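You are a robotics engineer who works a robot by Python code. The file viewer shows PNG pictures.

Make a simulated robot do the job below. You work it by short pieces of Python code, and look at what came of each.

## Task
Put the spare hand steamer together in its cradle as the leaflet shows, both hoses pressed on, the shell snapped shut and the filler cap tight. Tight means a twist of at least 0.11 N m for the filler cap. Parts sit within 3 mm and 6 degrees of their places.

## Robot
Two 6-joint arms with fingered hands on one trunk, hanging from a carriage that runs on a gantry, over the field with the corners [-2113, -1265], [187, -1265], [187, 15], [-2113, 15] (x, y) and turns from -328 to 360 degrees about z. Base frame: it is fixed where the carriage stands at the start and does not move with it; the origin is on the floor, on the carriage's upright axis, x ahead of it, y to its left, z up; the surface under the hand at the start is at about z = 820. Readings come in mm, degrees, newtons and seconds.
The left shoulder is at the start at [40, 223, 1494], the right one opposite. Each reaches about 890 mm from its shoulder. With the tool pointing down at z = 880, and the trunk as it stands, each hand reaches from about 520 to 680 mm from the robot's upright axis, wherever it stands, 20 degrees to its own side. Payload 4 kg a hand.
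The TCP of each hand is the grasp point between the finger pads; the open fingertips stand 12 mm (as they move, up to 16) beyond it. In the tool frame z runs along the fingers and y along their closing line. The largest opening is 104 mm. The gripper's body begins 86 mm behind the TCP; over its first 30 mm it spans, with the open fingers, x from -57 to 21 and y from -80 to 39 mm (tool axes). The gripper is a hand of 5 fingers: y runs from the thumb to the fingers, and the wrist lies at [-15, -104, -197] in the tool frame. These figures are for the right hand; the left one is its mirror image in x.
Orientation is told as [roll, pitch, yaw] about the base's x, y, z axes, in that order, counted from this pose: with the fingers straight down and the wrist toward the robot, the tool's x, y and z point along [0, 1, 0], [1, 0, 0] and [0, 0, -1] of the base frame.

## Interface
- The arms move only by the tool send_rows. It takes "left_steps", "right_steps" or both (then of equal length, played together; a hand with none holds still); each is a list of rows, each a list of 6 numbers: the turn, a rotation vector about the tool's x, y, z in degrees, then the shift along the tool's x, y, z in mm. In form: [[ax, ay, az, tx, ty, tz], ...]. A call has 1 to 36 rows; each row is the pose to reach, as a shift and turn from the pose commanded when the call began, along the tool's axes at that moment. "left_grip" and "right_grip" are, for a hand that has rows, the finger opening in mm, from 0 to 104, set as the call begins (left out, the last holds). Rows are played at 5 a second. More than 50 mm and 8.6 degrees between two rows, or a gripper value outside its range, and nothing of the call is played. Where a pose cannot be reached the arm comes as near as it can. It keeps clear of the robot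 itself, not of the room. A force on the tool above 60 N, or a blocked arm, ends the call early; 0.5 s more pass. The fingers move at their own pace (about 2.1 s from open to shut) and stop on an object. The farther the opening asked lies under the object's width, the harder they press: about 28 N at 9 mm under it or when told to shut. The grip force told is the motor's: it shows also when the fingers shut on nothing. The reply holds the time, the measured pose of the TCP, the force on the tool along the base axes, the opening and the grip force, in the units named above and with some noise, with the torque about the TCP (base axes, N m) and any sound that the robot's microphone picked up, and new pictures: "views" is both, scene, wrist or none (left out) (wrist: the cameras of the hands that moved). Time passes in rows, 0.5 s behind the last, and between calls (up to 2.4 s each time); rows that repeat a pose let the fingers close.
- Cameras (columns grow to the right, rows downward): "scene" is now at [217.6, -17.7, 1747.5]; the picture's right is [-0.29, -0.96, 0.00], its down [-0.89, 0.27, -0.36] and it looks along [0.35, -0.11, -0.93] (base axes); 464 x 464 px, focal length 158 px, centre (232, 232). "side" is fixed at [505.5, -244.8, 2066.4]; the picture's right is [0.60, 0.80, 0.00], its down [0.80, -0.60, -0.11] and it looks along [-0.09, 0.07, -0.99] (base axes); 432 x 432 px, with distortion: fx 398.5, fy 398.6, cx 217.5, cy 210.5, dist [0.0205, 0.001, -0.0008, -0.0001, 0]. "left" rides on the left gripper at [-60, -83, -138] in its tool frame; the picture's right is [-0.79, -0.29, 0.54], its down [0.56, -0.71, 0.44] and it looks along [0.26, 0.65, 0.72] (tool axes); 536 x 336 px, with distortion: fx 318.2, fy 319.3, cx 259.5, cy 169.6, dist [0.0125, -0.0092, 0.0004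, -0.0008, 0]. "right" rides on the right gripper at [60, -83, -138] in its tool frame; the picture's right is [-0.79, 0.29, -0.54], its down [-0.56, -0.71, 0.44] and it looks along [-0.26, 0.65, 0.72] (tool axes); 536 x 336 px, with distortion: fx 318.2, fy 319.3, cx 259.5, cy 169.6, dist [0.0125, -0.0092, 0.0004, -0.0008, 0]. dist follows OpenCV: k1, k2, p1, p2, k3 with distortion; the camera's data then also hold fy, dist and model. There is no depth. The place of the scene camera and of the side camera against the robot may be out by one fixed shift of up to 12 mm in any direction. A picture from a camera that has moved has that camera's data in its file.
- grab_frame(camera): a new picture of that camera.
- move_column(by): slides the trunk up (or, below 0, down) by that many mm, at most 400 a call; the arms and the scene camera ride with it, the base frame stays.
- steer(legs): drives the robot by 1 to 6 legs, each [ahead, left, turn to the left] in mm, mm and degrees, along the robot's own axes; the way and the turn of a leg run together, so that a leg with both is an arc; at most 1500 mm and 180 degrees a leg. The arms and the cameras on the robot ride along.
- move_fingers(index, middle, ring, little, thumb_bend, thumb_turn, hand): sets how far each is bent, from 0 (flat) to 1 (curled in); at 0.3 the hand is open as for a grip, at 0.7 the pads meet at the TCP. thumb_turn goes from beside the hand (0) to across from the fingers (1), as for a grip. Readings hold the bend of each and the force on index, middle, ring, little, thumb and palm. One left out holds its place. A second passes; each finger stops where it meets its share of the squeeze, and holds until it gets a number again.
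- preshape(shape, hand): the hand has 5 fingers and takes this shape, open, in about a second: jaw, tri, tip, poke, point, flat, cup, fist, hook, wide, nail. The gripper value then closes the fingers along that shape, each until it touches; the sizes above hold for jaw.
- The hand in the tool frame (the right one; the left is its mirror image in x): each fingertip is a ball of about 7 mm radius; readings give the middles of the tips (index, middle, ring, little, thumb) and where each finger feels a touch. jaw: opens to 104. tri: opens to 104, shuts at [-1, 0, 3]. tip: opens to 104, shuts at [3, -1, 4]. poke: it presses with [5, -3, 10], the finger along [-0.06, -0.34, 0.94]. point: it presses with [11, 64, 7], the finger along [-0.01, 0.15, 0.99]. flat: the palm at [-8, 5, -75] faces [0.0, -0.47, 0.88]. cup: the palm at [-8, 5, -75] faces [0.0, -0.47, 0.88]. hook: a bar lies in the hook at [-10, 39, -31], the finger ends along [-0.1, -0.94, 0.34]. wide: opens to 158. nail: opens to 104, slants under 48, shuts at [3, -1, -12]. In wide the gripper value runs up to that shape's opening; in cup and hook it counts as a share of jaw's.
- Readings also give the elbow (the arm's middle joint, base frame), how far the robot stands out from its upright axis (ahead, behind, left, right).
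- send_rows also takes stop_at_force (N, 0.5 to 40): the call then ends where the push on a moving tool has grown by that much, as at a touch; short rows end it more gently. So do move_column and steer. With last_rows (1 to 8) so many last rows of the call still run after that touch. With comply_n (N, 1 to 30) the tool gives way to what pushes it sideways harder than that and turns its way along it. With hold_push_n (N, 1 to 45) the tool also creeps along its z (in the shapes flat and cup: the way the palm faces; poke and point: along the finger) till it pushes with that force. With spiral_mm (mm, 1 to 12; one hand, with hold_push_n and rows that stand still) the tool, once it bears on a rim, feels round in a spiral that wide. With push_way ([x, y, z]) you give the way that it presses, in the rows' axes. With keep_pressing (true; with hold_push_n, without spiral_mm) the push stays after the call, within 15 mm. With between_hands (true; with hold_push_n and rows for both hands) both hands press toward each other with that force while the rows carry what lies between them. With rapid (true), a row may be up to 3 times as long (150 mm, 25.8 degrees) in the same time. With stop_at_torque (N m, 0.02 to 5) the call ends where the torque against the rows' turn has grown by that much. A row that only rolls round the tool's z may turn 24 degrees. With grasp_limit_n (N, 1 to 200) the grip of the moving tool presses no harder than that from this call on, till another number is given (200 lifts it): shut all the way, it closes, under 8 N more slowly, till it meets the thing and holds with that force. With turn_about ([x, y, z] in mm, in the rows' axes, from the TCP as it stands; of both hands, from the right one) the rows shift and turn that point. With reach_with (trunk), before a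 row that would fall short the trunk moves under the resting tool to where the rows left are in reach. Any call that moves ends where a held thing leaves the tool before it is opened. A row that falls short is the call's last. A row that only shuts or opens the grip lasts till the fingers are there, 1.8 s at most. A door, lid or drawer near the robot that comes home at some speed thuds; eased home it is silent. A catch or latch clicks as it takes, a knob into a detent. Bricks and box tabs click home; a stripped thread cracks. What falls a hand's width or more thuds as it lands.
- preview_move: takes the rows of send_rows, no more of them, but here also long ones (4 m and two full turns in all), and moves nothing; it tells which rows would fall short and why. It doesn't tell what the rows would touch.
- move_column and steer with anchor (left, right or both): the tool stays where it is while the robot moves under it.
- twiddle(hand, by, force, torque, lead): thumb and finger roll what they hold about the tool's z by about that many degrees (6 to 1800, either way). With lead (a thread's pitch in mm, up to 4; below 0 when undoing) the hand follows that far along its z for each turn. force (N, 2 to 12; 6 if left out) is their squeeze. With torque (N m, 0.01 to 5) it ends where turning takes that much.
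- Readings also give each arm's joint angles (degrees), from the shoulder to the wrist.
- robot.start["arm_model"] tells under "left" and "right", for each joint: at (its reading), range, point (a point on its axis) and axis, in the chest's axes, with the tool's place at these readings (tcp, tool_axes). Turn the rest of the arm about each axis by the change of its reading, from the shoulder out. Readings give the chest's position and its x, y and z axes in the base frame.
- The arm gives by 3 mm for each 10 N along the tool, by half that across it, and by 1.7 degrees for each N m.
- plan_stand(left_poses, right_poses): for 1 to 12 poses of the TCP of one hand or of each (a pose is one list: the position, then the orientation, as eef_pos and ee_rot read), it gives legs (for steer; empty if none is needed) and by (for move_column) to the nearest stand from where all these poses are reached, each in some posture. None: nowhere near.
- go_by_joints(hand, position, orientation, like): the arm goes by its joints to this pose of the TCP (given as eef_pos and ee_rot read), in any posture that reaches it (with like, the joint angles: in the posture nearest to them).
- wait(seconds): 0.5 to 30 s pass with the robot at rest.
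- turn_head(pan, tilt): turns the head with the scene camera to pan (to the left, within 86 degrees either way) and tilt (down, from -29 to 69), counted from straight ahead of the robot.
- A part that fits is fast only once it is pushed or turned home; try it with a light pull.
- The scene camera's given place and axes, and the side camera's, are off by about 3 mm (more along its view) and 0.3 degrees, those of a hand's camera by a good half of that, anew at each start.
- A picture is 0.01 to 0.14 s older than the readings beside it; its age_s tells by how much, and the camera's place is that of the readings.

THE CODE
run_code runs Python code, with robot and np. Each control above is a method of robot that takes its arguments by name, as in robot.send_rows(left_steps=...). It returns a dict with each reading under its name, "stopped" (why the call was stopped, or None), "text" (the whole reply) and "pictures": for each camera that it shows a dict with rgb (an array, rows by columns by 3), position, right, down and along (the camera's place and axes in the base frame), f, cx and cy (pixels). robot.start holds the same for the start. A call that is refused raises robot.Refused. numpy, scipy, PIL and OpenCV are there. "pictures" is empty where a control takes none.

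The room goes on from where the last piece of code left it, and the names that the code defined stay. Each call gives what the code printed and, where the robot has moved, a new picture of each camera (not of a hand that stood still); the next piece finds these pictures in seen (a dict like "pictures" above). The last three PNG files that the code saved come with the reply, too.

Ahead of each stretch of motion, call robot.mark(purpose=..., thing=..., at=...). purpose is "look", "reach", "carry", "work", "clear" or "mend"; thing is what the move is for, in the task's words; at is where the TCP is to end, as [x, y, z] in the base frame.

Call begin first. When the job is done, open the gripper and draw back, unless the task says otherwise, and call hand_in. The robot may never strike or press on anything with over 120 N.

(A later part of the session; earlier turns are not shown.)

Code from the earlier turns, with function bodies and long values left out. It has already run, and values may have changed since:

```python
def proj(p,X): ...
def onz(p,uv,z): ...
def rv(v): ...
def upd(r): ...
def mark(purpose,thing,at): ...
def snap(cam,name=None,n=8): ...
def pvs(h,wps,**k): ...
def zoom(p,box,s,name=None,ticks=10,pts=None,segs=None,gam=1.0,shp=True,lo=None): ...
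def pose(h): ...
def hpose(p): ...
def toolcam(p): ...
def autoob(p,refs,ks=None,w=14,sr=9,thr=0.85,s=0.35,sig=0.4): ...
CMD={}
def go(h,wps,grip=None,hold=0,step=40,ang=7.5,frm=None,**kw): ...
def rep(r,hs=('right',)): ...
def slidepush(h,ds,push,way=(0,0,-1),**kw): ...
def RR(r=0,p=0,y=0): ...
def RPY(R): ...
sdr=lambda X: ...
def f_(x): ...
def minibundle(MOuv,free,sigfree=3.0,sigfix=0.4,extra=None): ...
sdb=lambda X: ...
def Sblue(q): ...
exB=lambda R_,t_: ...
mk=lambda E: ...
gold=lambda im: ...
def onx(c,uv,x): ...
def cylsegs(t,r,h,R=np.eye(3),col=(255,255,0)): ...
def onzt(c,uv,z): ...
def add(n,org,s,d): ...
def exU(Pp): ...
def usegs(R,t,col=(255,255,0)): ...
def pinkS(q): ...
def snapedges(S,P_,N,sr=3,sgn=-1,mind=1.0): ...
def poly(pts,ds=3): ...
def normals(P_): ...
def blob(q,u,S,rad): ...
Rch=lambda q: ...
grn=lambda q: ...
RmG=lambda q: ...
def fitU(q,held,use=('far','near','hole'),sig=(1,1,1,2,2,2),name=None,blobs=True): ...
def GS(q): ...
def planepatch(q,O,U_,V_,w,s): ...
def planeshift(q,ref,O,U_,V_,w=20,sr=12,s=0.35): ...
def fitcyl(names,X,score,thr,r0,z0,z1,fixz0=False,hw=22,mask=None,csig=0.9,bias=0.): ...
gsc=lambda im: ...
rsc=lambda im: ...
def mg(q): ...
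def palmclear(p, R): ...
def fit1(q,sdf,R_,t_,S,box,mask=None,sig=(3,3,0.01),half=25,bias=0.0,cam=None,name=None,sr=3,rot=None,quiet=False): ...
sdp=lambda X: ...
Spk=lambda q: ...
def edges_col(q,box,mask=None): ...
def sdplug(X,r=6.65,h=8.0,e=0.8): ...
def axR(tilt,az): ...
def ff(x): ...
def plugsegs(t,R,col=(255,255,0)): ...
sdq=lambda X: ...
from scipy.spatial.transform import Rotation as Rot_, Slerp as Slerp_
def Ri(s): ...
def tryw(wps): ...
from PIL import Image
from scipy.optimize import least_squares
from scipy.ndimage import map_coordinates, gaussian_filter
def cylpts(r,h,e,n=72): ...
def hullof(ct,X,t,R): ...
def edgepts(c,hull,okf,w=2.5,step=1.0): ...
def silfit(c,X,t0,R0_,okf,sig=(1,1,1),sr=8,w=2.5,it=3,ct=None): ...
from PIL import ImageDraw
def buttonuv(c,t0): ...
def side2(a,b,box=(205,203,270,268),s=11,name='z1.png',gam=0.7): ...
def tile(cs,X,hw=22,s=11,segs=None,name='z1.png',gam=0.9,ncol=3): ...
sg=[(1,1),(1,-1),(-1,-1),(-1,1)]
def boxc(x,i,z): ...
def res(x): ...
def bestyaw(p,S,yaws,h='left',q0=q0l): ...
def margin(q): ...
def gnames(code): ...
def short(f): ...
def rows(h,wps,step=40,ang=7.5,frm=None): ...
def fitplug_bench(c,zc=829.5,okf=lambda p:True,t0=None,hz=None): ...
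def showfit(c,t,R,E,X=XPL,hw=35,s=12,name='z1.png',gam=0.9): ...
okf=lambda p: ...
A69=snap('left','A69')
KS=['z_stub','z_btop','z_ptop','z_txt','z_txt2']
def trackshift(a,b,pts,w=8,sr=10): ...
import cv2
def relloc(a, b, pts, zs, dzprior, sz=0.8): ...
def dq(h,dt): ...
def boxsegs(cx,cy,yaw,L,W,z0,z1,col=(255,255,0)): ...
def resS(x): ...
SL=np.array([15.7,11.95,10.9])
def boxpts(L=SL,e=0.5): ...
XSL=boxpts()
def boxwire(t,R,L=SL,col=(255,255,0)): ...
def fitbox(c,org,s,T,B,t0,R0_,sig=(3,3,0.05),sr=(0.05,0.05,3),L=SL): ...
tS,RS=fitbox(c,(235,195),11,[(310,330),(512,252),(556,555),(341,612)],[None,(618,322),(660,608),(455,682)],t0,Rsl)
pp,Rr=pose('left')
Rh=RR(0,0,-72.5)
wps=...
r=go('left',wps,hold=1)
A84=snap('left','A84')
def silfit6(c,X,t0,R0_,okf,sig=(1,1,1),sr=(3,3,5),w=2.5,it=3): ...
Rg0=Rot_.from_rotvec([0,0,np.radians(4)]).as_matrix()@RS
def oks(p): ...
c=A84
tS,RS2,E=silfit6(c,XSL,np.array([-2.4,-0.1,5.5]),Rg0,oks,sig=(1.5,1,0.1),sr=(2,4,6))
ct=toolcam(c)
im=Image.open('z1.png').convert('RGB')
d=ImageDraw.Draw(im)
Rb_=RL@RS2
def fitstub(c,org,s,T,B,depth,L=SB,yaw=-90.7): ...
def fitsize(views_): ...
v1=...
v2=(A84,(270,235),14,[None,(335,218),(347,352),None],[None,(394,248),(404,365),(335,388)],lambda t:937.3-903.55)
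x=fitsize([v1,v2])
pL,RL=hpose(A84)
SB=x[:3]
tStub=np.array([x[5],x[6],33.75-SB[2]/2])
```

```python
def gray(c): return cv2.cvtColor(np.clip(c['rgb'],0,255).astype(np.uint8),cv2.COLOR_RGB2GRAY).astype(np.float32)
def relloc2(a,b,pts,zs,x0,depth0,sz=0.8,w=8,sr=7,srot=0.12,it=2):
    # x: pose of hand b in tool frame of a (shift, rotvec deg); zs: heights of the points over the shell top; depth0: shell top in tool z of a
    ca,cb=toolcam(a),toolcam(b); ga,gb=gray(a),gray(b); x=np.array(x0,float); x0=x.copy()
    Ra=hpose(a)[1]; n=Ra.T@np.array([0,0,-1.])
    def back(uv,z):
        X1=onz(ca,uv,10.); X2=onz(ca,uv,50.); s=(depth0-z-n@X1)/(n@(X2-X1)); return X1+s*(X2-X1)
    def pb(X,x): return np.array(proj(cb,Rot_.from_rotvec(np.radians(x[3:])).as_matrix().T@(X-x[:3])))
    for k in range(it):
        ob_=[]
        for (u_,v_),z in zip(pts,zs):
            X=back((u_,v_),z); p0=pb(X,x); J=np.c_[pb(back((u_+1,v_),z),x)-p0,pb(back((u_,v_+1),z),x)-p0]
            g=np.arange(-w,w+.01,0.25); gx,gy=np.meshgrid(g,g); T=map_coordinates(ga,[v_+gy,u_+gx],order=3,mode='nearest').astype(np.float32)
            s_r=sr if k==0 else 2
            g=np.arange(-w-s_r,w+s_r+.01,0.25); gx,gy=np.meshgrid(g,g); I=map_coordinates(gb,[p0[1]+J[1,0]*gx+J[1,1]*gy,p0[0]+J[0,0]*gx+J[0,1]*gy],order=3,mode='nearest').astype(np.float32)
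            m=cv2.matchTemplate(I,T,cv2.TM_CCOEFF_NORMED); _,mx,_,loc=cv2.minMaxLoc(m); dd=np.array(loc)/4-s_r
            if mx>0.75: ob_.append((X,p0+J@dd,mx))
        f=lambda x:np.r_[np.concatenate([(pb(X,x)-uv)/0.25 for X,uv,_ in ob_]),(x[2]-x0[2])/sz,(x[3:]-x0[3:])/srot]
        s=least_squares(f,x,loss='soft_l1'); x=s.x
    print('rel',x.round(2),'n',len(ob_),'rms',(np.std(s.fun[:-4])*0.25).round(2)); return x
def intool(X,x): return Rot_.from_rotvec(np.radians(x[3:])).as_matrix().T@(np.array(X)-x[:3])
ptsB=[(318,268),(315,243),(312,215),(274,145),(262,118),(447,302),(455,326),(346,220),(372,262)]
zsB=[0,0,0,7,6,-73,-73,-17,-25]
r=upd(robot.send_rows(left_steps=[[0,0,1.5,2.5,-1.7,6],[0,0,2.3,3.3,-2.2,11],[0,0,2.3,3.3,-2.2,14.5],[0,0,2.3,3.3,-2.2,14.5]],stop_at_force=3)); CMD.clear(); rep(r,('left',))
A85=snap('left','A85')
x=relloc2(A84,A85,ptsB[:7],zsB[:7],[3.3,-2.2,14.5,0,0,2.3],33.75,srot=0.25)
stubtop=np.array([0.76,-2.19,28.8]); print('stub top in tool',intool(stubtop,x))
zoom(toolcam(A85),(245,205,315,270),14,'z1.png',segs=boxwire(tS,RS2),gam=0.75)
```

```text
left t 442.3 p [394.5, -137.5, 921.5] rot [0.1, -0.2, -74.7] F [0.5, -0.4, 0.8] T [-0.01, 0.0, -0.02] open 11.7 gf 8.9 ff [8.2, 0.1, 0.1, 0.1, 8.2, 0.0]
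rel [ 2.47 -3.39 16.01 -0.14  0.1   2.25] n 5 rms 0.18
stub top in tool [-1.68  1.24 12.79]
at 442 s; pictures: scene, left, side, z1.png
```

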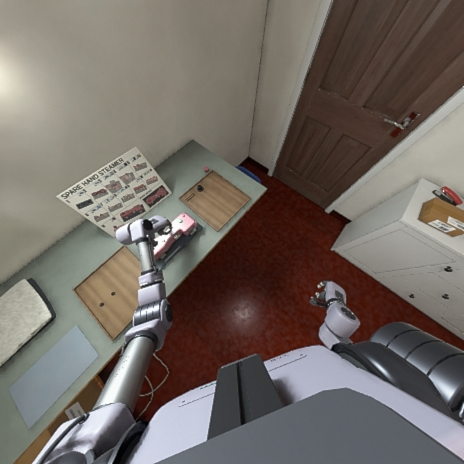

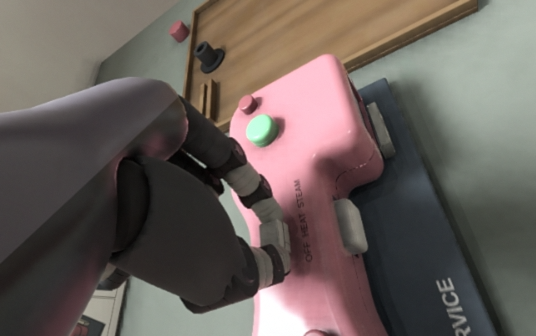

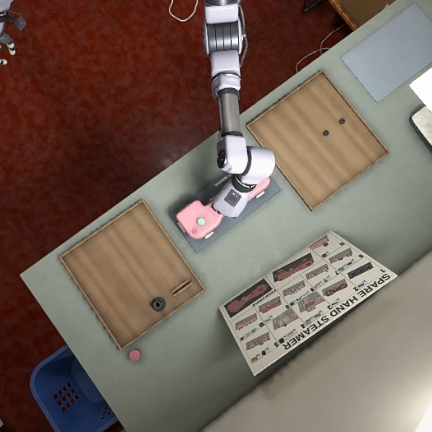

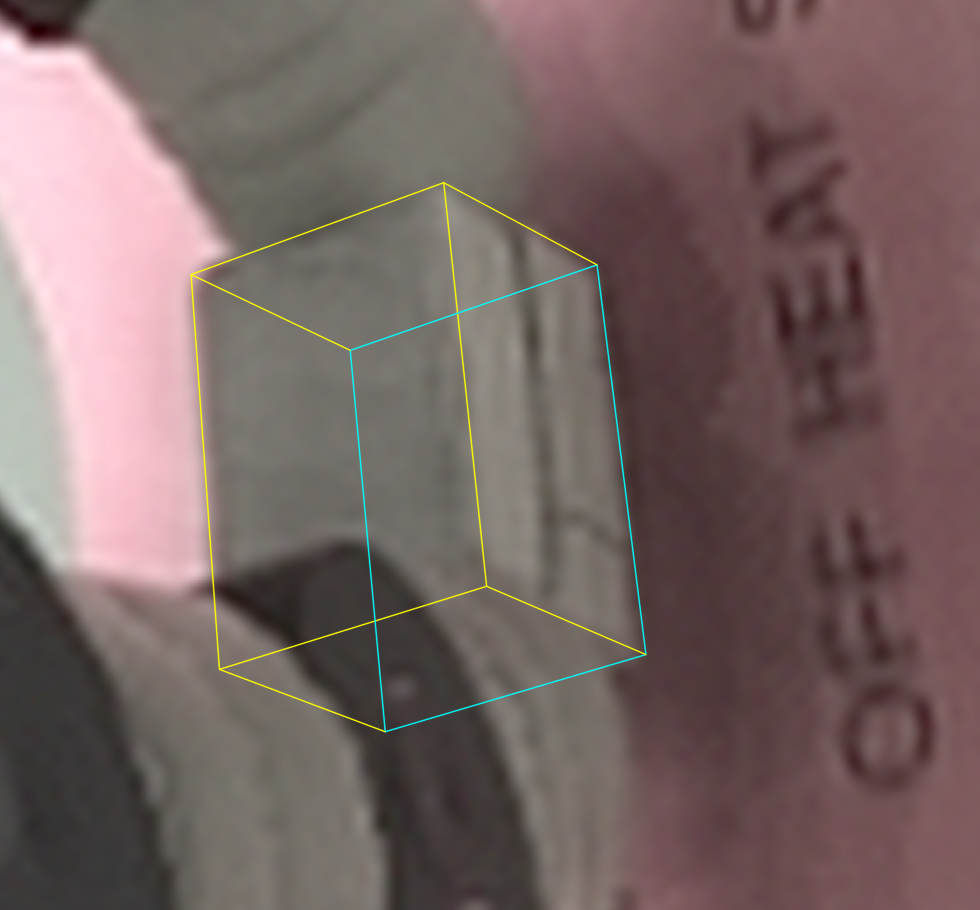

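```python
mark('work','slider cap',[395.3,-138.3,914.5])
r=upd(robot.send_rows(left_steps=[[0,0,0,0.7,1.0,z] for z in (0.2,1.0,1.8,2.6,3.6,4.8,6.0,7.0)],stop_at_force=2)); CMD.clear(); rep(r,('left',)); print(r.get('left_touch'))
A86=snap('left','A86')
x=relloc2(A84,A86,ptsB[:7],zsB[:7],[3.2,-2.4,16+921.5-r['left_eef_pos'][2],-0.14,0.1,2.25],33.75,srot=0.25,sz=1.5)
print('stub top in tool',intool(stubtop,x))
side2(A85,A86,box=(250,210,305,265),s=13,gam=0.6)
```

```text
STOPPED: stopped in row 5 (left hand): the force on the tool changed by as much as was asked; the commanded pose now li
left t 443.9 p [396.5, -136.7, 918.7] rot [0.1, -0.2, -74.6] F [-0.4, 0.0, 1.8] T [0.03, 0.0, -0.02] open 12.1 gf 9.3 ff [8.9, 0.0, 0.1, 0.0, 8.9, 0.0]
[[-5.8, 7.3, 4.4], None, None, None, [-1.0, -7.2, 2.5]]
rel [ 4.08 -3.08 18.02 -0.17  0.1   2.17] n 5 rms 0.15
stub top in tool [-3.3   0.99 10.78]
at 444 s; pictures: scene, side, z1.png
```

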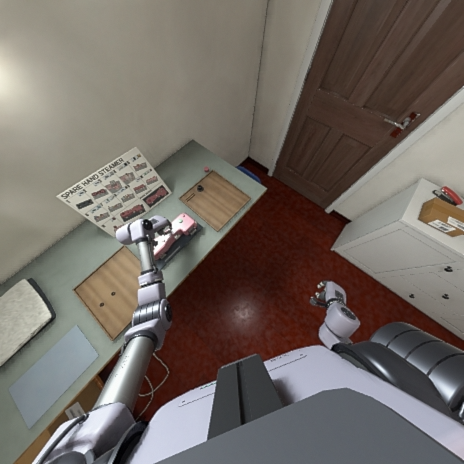

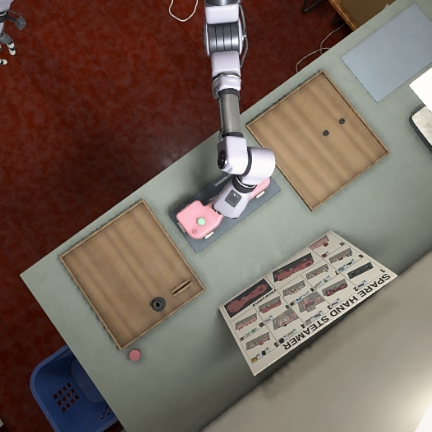

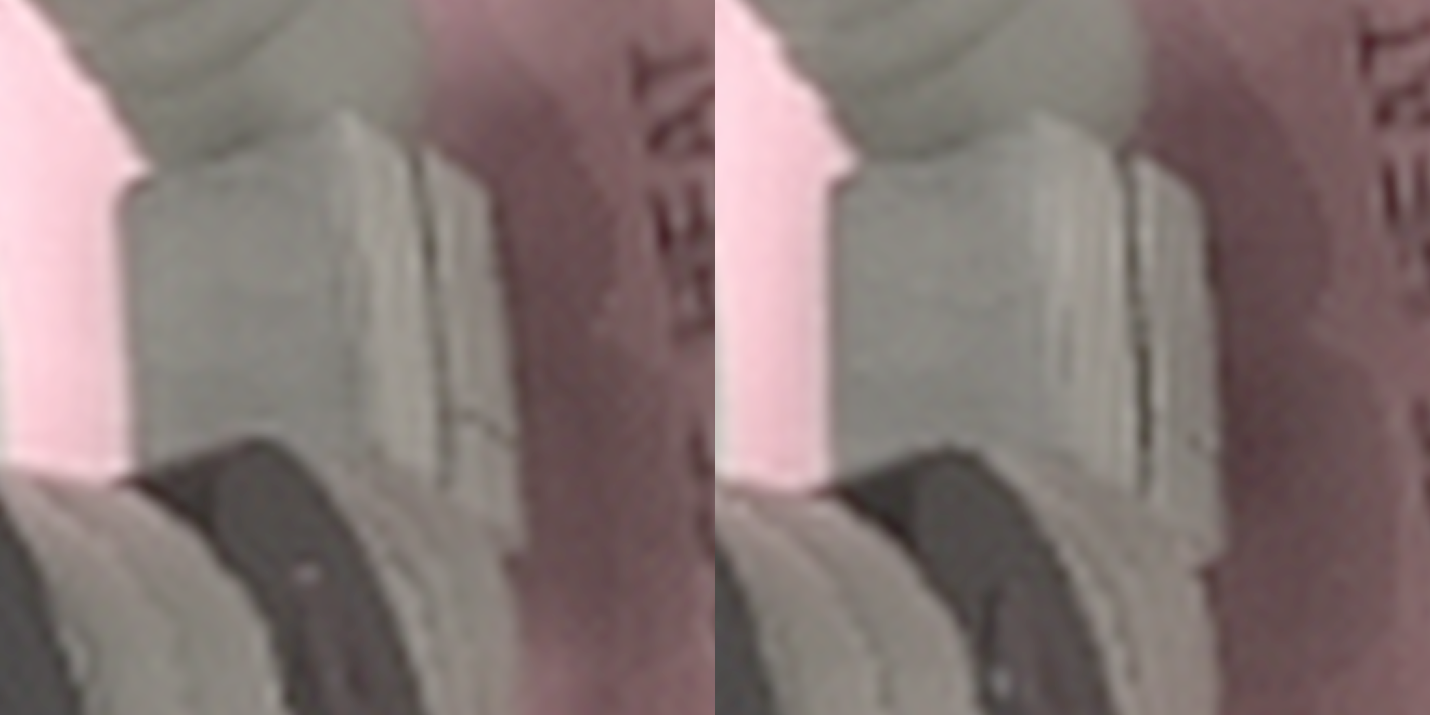

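```python
dd=np.array([-0.67,-1.33,0])
r=slidepush('left',[tuple(dd*f) for f in (0.3,0.6,0.9,1.1,1.2,1.2,1.2)],3); print(r.get('left_touch'))
A87=snap('left','A87')
x=relloc2(A84,A87,ptsB[:7],zsB[:7],[3.1,-2.0,18+918.7-r['left_eef_pos'][2],-0.14,0.1,2.25],33.75,srot=0.25,sz=1.5)
print('stub top in tool',intool(stubtop,x))
side2(A86,A87,box=(250,210,305,265),s=13,gam=0.6)
```

```text
left t 445.4 p [396.6, -137.1, 918.1] rot [0.1, -0.2, -74.6] F [0.9, 0.8, 1.6] T [-0.03, -0.02, -0.02] open 12.2 gf 8.4 ff [9.1, 0.1, 0.0, 0.0, 10.0, 0.0]
["left joints allow a turn about the tool's z of: [50.0, -60.0]"]
[[-5.6, 6.9, 4.2], None, None, None, [-1.1, -7.6, 3.5]]
rel [ 3.47 -2.24 18.56 -0.38  0.12  2.24] n 5 rms 0.12
stub top in tool [-2.73  0.09 10.24]
at 445 s; pictures: scene, side, z1.png
```

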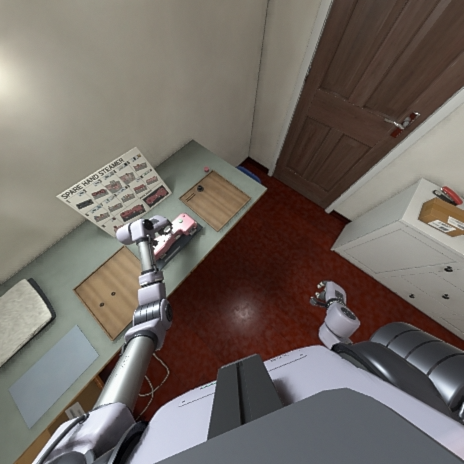

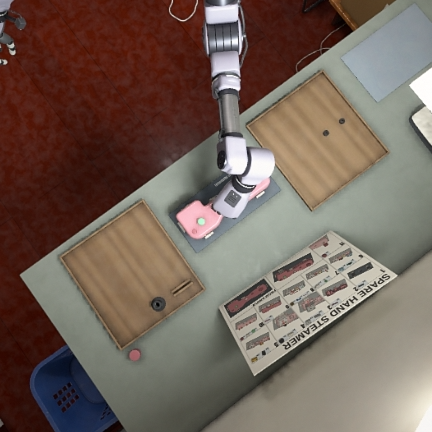

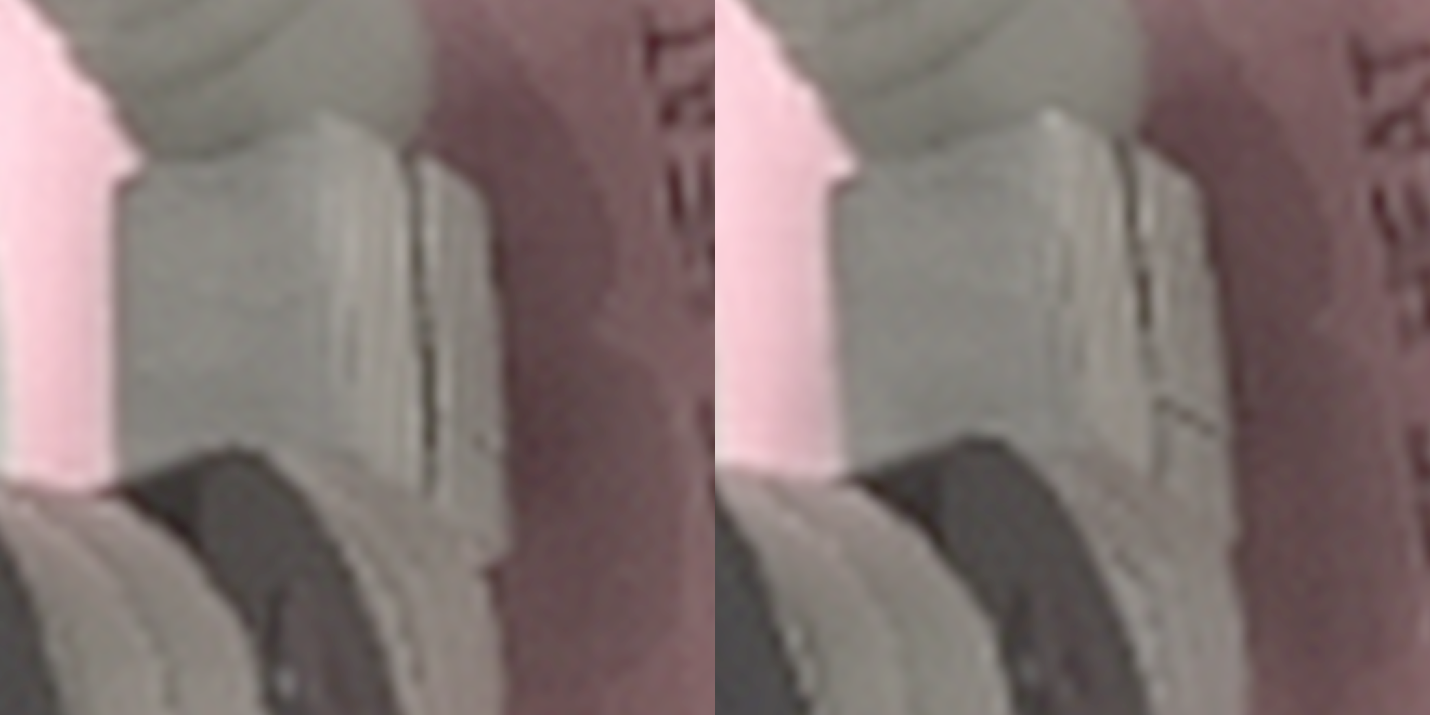

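```python
r=upd(robot.send_rows(left_steps=[[0,0,0,0,0,0]]*4,hold_push_n=8,spiral_mm=2)); CMD.clear(); rep(r,('left',)); print(r.get('left_touch')); print([l for l in r['text'].split('\n') if 'spiral' in l or 'heard' in l or 'touch' in l or 'felt' in l or 'sank' in l])
A88=snap('left','A88')
x=relloc2(A84,A88,ptsB[:7],zsB[:7],[3.4,-2.2,18+918.7-r['left_eef_pos'][2],-0.3,0.1,2.25],33.75,srot=0.3,sz=1.5)
print('stub top in tool',intool(stubtop,x))
side2(A87,A88,box=(250,210,305,265),s=13,gam=0.6)
```

```text
left t 462.0 p [402.3, -136.9, 914.0] rot [-0.4, 0.2, -74.8] F [-1.4, 1.2, 6.7] T [-0.05, 0.05, -0.01] open 10.6 gf 9.3 ff [12.2, 0.0, 0.0, 0.0, 11.4, 0.1]
  | the left tool went since the first touch: [4.6, 0.8, -3.7]
[[-6.0, 7.9, 6.7], None, None, None, [-0.8, -8.9, 4.1]]
['left_touch: [[-6.0, 7.9, 6.7], -, -, -, [-0.8, -8.9, 4.1]]', 'the left tool went since the first touch: [4.6, 0.8, -3.7]']
rel [ 7.83 -2.57 23.21 -0.97  0.03  2.54] n 5 rms 0.66
stub top in tool [-7.05  0.6   5.59]
at 462 s; pictures: scene, left, side, z1.png
```

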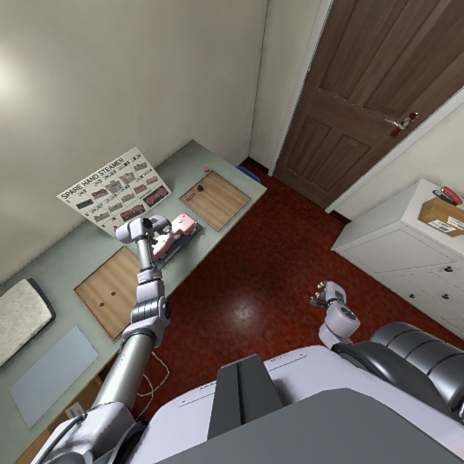

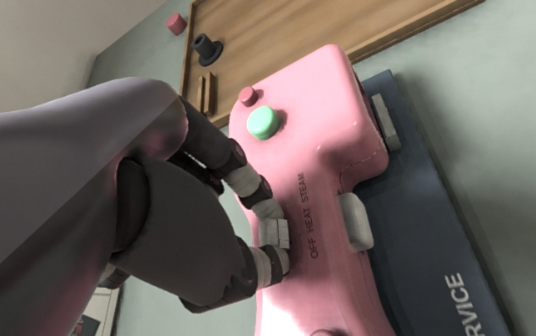

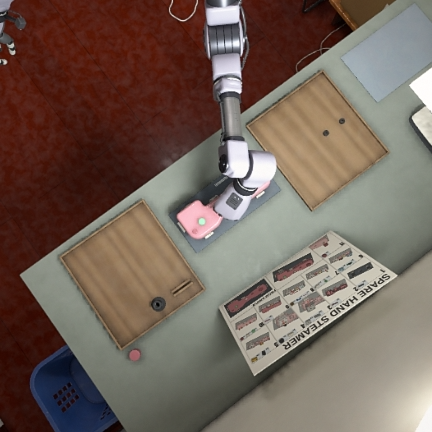

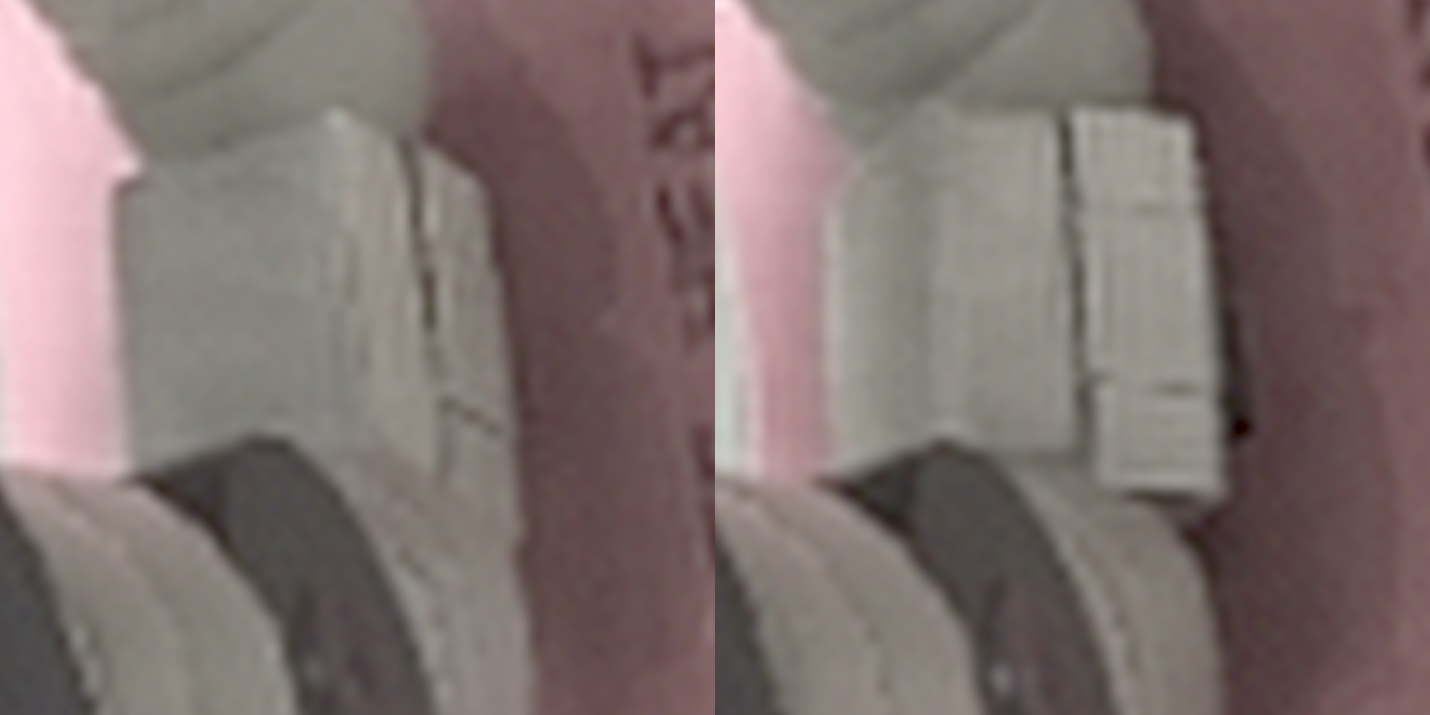

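```python
c=A88
Rt0=Rot_.from_rotvec(np.radians(-38)*RS2[:,0]).as_matrix()@RS2
for sgn in (1,-1):
    Rt0=Rot_.from_rotvec(np.radians(38*sgn)*RS2[:,0]).as_matrix()@RS2
    t_,R_=fitbox(c,(250,210),13,[(118,190),(220,100),None,None],[None,(482,110),(515,497),None],np.array([-2.5,0,4.5]),Rt0,sig=(3,0.8,3),sr=(15,15,15))
    print(sgn,R_[:,2],R_[:,0])
    if R_[0,2]>0: tT,RT=t_,R_
print('tilt',np.degrees(np.arccos(-RT[2,2])))
pL,RL=hpose(A84)
segs=boxwire(tT,RT)+boxwire(intool(tStub,x),RL.T@rv([0,0,-90.7+2.4]),L=SB,col=(255,0,0))
zoom(toolcam(c),(250,208,305,263),17,'z1.png',segs=segs,gam=0.6)
zoom(toolcam(c),(250,208,305,263),17,'z2.png',gam=0.6)
for sx in (1,-1):
  for sz in (1,-1): print(sx,sz,(tT+RT@(np.array([0,sx,sz])*SL/2)).round(1))
print(r['left_fingertips'])
```

```text
t [-3.47 -0.05  2.57] drot [ 16.6 -68.6   7. ] rms 1.34
1 [ 0.59  0.11 -0.8 ] [-0.32  0.94 -0.11]
t [-3.54 -0.11  2.51] drot [-6.4  2.6  3.1] rms 0.52
-1 [ 0.6   0.12 -0.79] [-0.33  0.94 -0.11]
tilt 37.73032564828844
1 1 [4.1 2.5 1.8]
1 -1 [-2.4  1.2 10.4]
-1 1 [-4.6 -1.4 -5.4]
-1 -1 [-11.2  -2.7   3.2]
[[-5.3, 11.6, 4.7], [10.0, -2.5, -57.8], [26.9, -5.1, -64.4], [43.6, -6.6, -70.1], [0.7, -13.3, 2.6]]
at 462 s; pictures: z1.png, z2.png
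```

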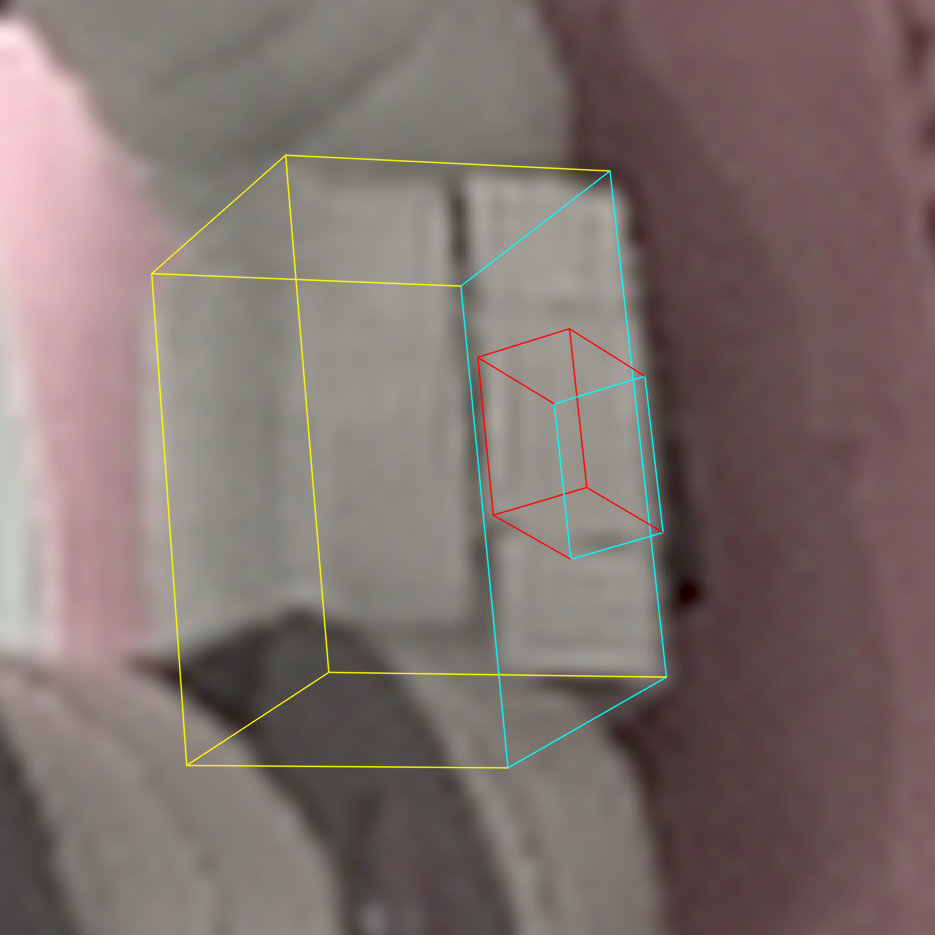

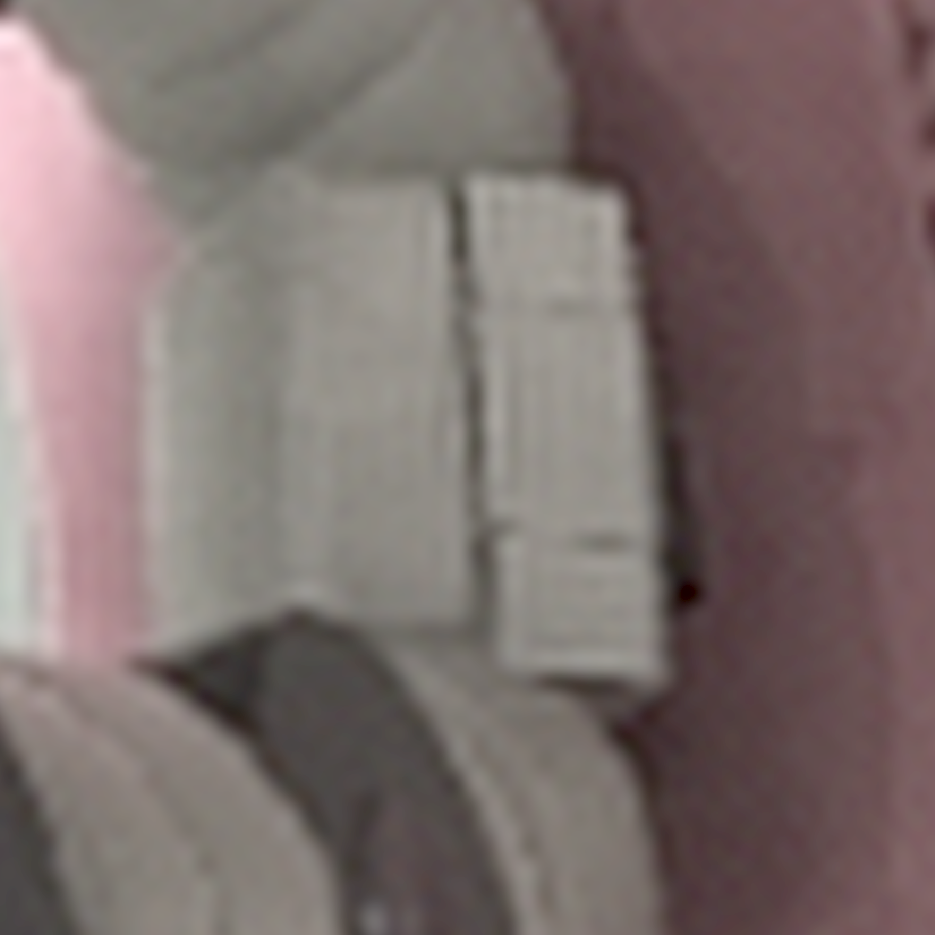

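```python
mark('mend','slider cap',[397.5,-137,916])
r=upd(robot.send_rows(left_steps=[[0,0,0,0,0,-1.2],[0,0,0,-0.3,-0.1,-2.4],[0,0,0,-0.6,-0.15,-3.2],[0,0,0,-0.6,-0.15,-3.2],[0,0,0,-0.6,-0.15,-3.2]],left_grip=0,grasp_limit_n=3.5)); CMD.clear(); rep(r,('left',)); print(r.get('left_touch'))
A89=snap('left','A89')
ptsS=[(318,268),(315,243),(312,215),(311,200),(274,145),(262,118)]; zsS=[0,0,0,0,7,6]
for q in (A88,A89):
    x=relloc2(A84,q,ptsS,zsS,[7.8,-2.5,22.5,-0.4,0.1,2.3],33.75,srot=0.3,sz=1.0); print('stub top in tool',intool(stubtop,x))
    x2=relloc2(A84,q,[(447,302),(455,326),(420,40),(480,18),(215,55)],[-73,-73,-66,-66,-60],[7.8,-2.5,x[2],-0.4,0.1,2.3],33.75,srot=0.1,sz=0.3)
side2(A88,A89,box=(250,210,305,265),s=13,gam=0.6)
```

```text
left t 463.4 p [402.5, -136.8, 914.1] rot [-0.3, 0.7, -74.8] F [0.4, 1.5, 2.8] T [-0.02, -0.03, -0.03] open 12.7 gf 3.9 ff [3.8, 0.1, 0.0, 0.1, 5.3, 0.0]
[[-6.1, 7.2, 3.6], None, None, None, [-2.7, -9.9, 3.4]]
rel [ 8.16  0.83 24.23 -0.08  0.12  2.54] n 3 rms 0.22
stub top in tool [-7.54 -2.69  4.55]
rel [ 9.09 -1.14 24.23  0.46 -0.57  2.05] n 4 rms 0.52
rel [ 8.59  0.64 24.25 -0.04  0.11  2.49] n 3 rms 0.19
stub top in tool [-7.96 -2.49  4.53]
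rel [ 9.58 -0.92 24.25  0.6  -0.74  2.18] n 4 rms 0.18
at 463 s; pictures: scene, side, z1.png
```

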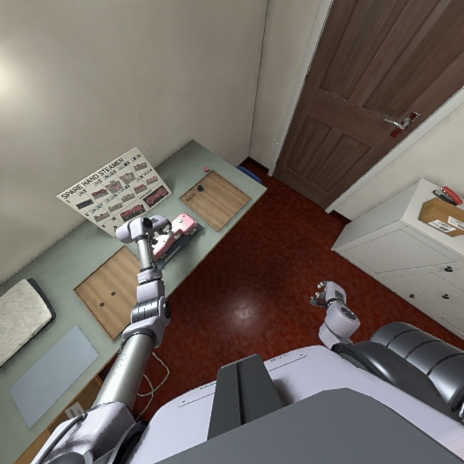

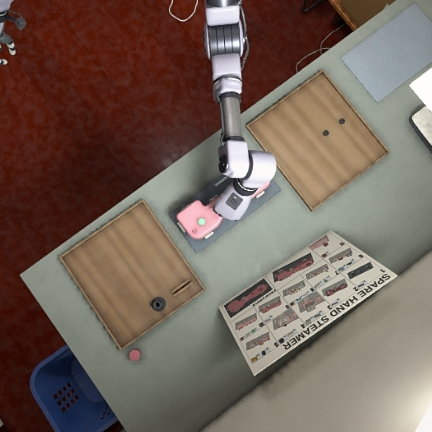

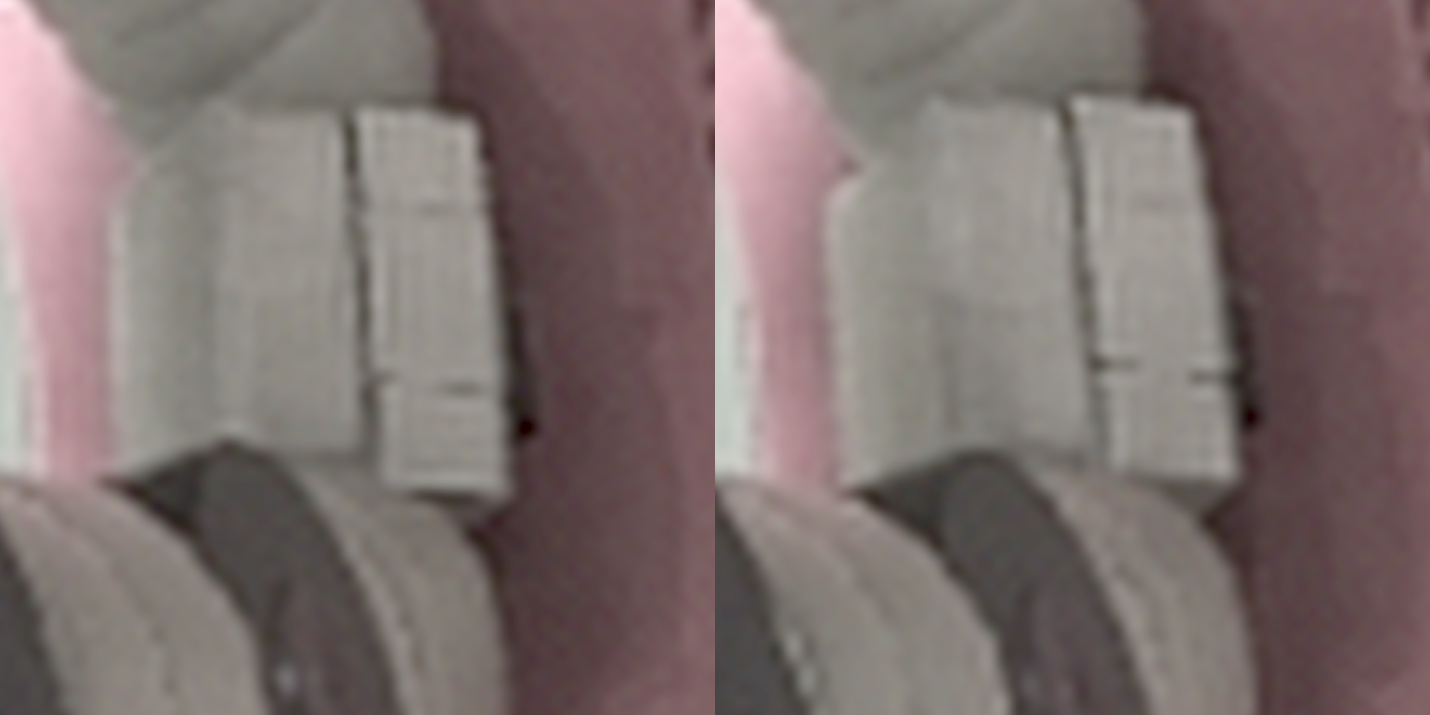

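```python
ex=np.array([-0.964,-0.266])
r=upd(robot.send_rows(left_steps=[[0,0,0,0,0,-1.2],[0,0,0,*(ex*0.5),-2.0],[0,0,0,*(ex*1.3),-2.3],[0,0,0,*(ex*1.3),-2.3]])); CMD.clear(); rep(r,('left',)); print(r.get('left_touch'))
A90=snap('left','A90')
ptsT=[(314,249),(307,221),(303,186),(262,122),(248,96),(318,331)]; zsT=[0,0,0,7,6,6]
def track(q,x0):
    x=relloc2(A88,q,ptsT,zsT,x0,10.3,srot=0.3,sz=1.5); return x
x=track(A90,[-1,-0.3,-1,0,0,0])
side2(A89,A90,box=(250,210,305,265),s=13,gam=0.6)
```

```text
left t 464.3 p [401.1, -137.5, 915.4] rot [-0.3, 0.7, -74.8] F [0.2, 1.5, 0.9] T [0.04, -0.02, 0.0] open 12.8 gf 3.4 ff [3.3, 0.0, 0.0, 0.0, 4.7, 0.0]
[[-5.3, 6.5, 4.0], None, None, None, [-2.1, -8.8, 3.4]]
rel [-0.92 -0.37 -1.2   0.05 -0.05 -0.02] n 6 rms 0.11
at 464 s; pictures: scene, side, z1.png
```

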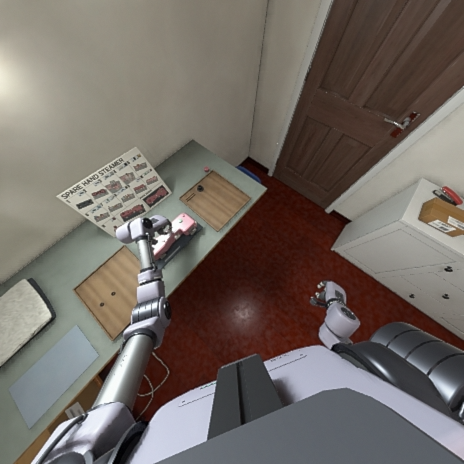

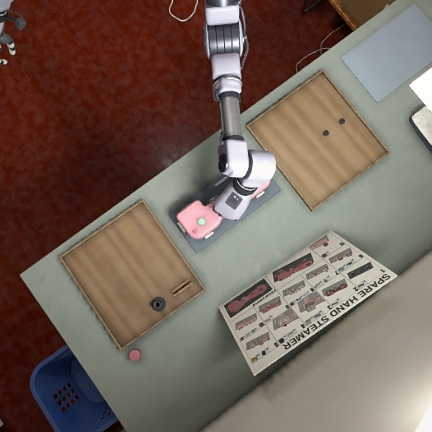

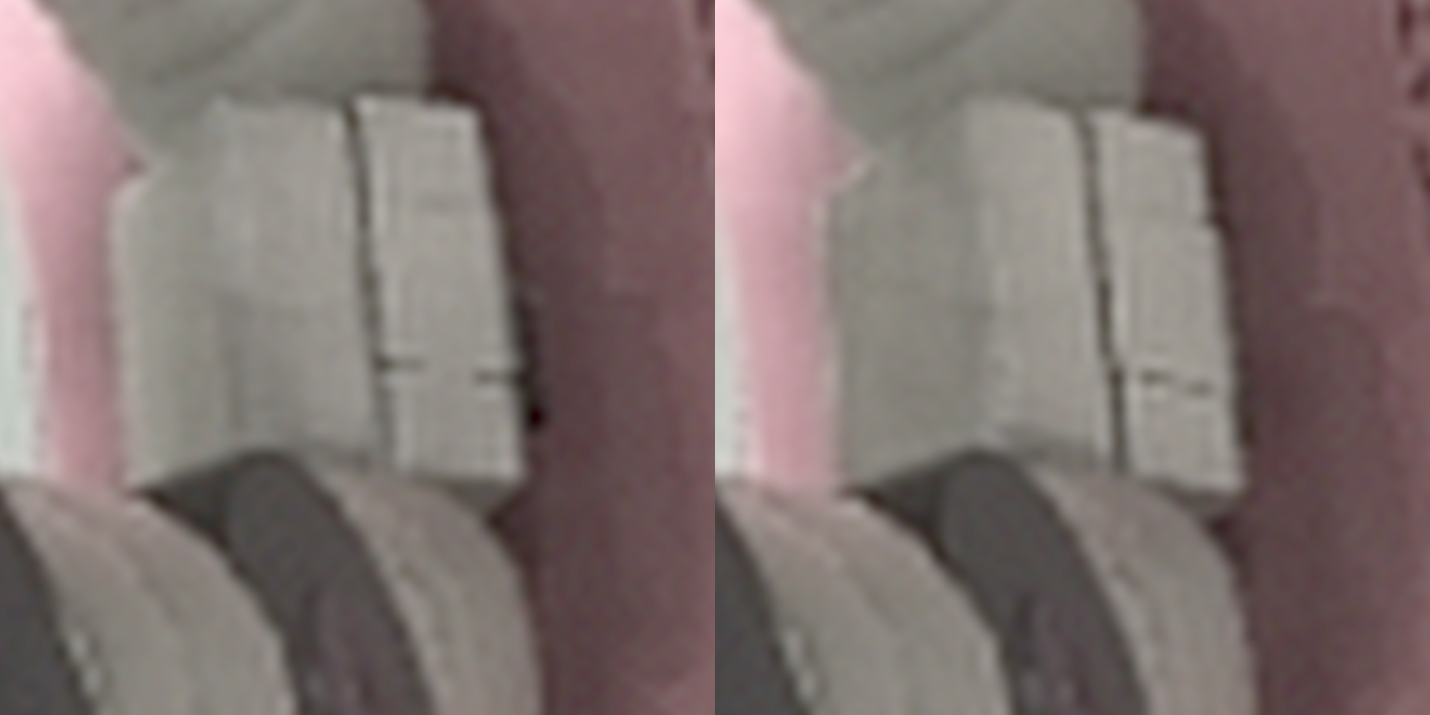

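```python
ey=np.array([0.266,-0.964])*-1  # base +y in tool x,y
ey=(pose('left')[1].T@np.array([0,1,0.]))[:2]; ex=(pose('left')[1].T@np.array([-1,0,0.]))[:2]; print(ex,ey)
r=upd(robot.send_rows(left_steps=[[0,0,0,*(ex*0.7+ey*0.4),-0.3],[0,0,0,*(ex*1.4+ey*0.7),-0.4],[0,0,0,*(ex*2.0+ey*0.8),-0.4],[0,0,0,*(ex*2.0+ey*0.8),-0.4]],stop_at_force=3)); CMD.clear(); rep(r,('left',)); print(r.get('left_touch'))
A91=snap('left','A91')
x=track(A91,[-3,-1.2,-1.6,0,0,0])
side2(A90,A91,box=(250,210,305,265),s=13,gam=0.6)
```

```text
[-0.96 -0.26] [ 0.26 -0.96]
left t 465.3 p [398.4, -138.9, 916.1] rot [-0.3, 0.7, -74.8] F [0.5, 0.4, -0.1] T [0.01, 0.02, -0.04] open 12.7 gf 3.1 ff [3.5, 0.0, 0.0, 0.0, 4.2, 0.1]
[[-4.6, 7.9, 3.6], None, None, None, [-1.9, -7.9, 3.0]]
rel [-2.97 -1.08 -2.58  0.07 -0.05  0.03] n 6 rms 0.12
at 465 s; pictures: scene, side, z1.png
```

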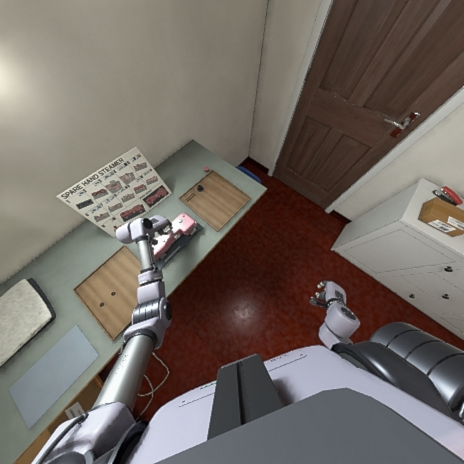

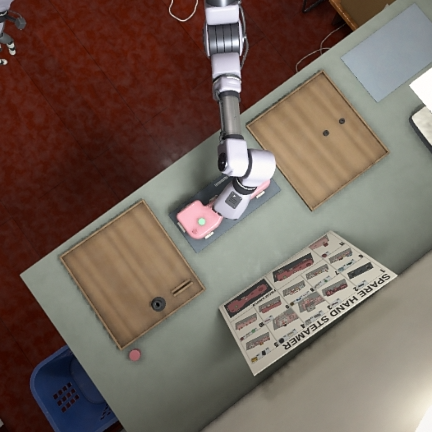

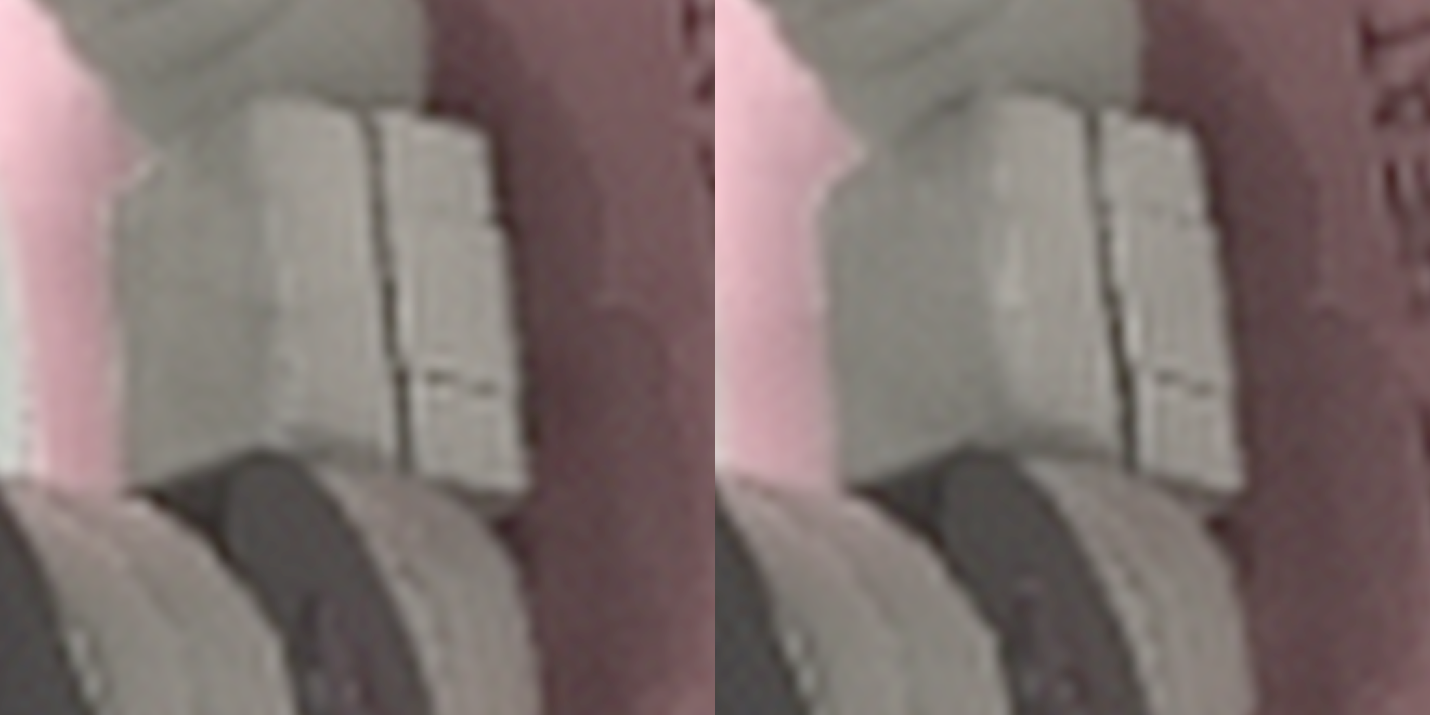

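```python
def section(c,T,B,x,t0=None,R0_=None,stub0=np.array([-7.2,-2.0,5.5])):
    t,R=fitbox(c,(250,210),13,T,B,np.array([-3.3,0,2.8]) if t0 is None else t0,RT if R0_ is None else R0_,sig=(2,0.7,0.4),sr=(10,20,10))
    tilt=np.degrees(np.arctan2(R[:2,2]@(-ex),-R[2,2])); s=intool(stub0,x)
    loc=R.T@(s-t); print('tilt',tilt.round(1),'stub top centre in slider frame (long, lat, up from bottom)',(loc+[0,0,5.45]).round(2),'stub in tool',s.round(2))
    return t,R
x90=np.array([-0.92,-0.37,-1.2,0.05,-0.05,-0.02]); x91=x.copy()
t88,R88=section(A88,[(118,190),(220,100),None,None],[None,(482,110),(515,497),None],np.zeros(6))
t90,R90=section(A90,[(108,195),(252,92),None,None],[None,(488,128),(528,492),None],x90)
t91,R91=section(A91,[(103,195),(268,88),None,None],[None,(478,127),(528,492),None],x91)
print(R91[:,1])
zoom(toolcam(A91),(250,208,305,263),17,'z1.png',segs=boxwire(t91,R91),gam=0.6)
```

```text
t [-3.46  0.02  2.73] drot [-0.2  0.   0. ] rms 0.49
tilt 37.6 stub top centre in slider frame (long, lat, up from bottom) [-0.99 -1.72  0.78] stub in tool [-7.2 -2.   5.5]
t [-3.4  -0.11  2.83] drot [ 1.1  9.7 -3.4] rms 0.49
tilt 28.4 stub top centre in slider frame (long, lat, up from bottom) [-0.79 -0.97  0.55] stub in tool [-6.27 -1.63  6.71]
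t [-3.29  0.03  2.87] drot [ 0.1 14.2 -4.8] rms 0.37
tilt 23.7 stub top centre in slider frame (long, lat, up from bottom) [-0.82  1.03  0.24] stub in tool [-4.22 -0.9   8.08]
[0.88 0.25 0.4 ]
at 465 s; pictures: z1.png
```

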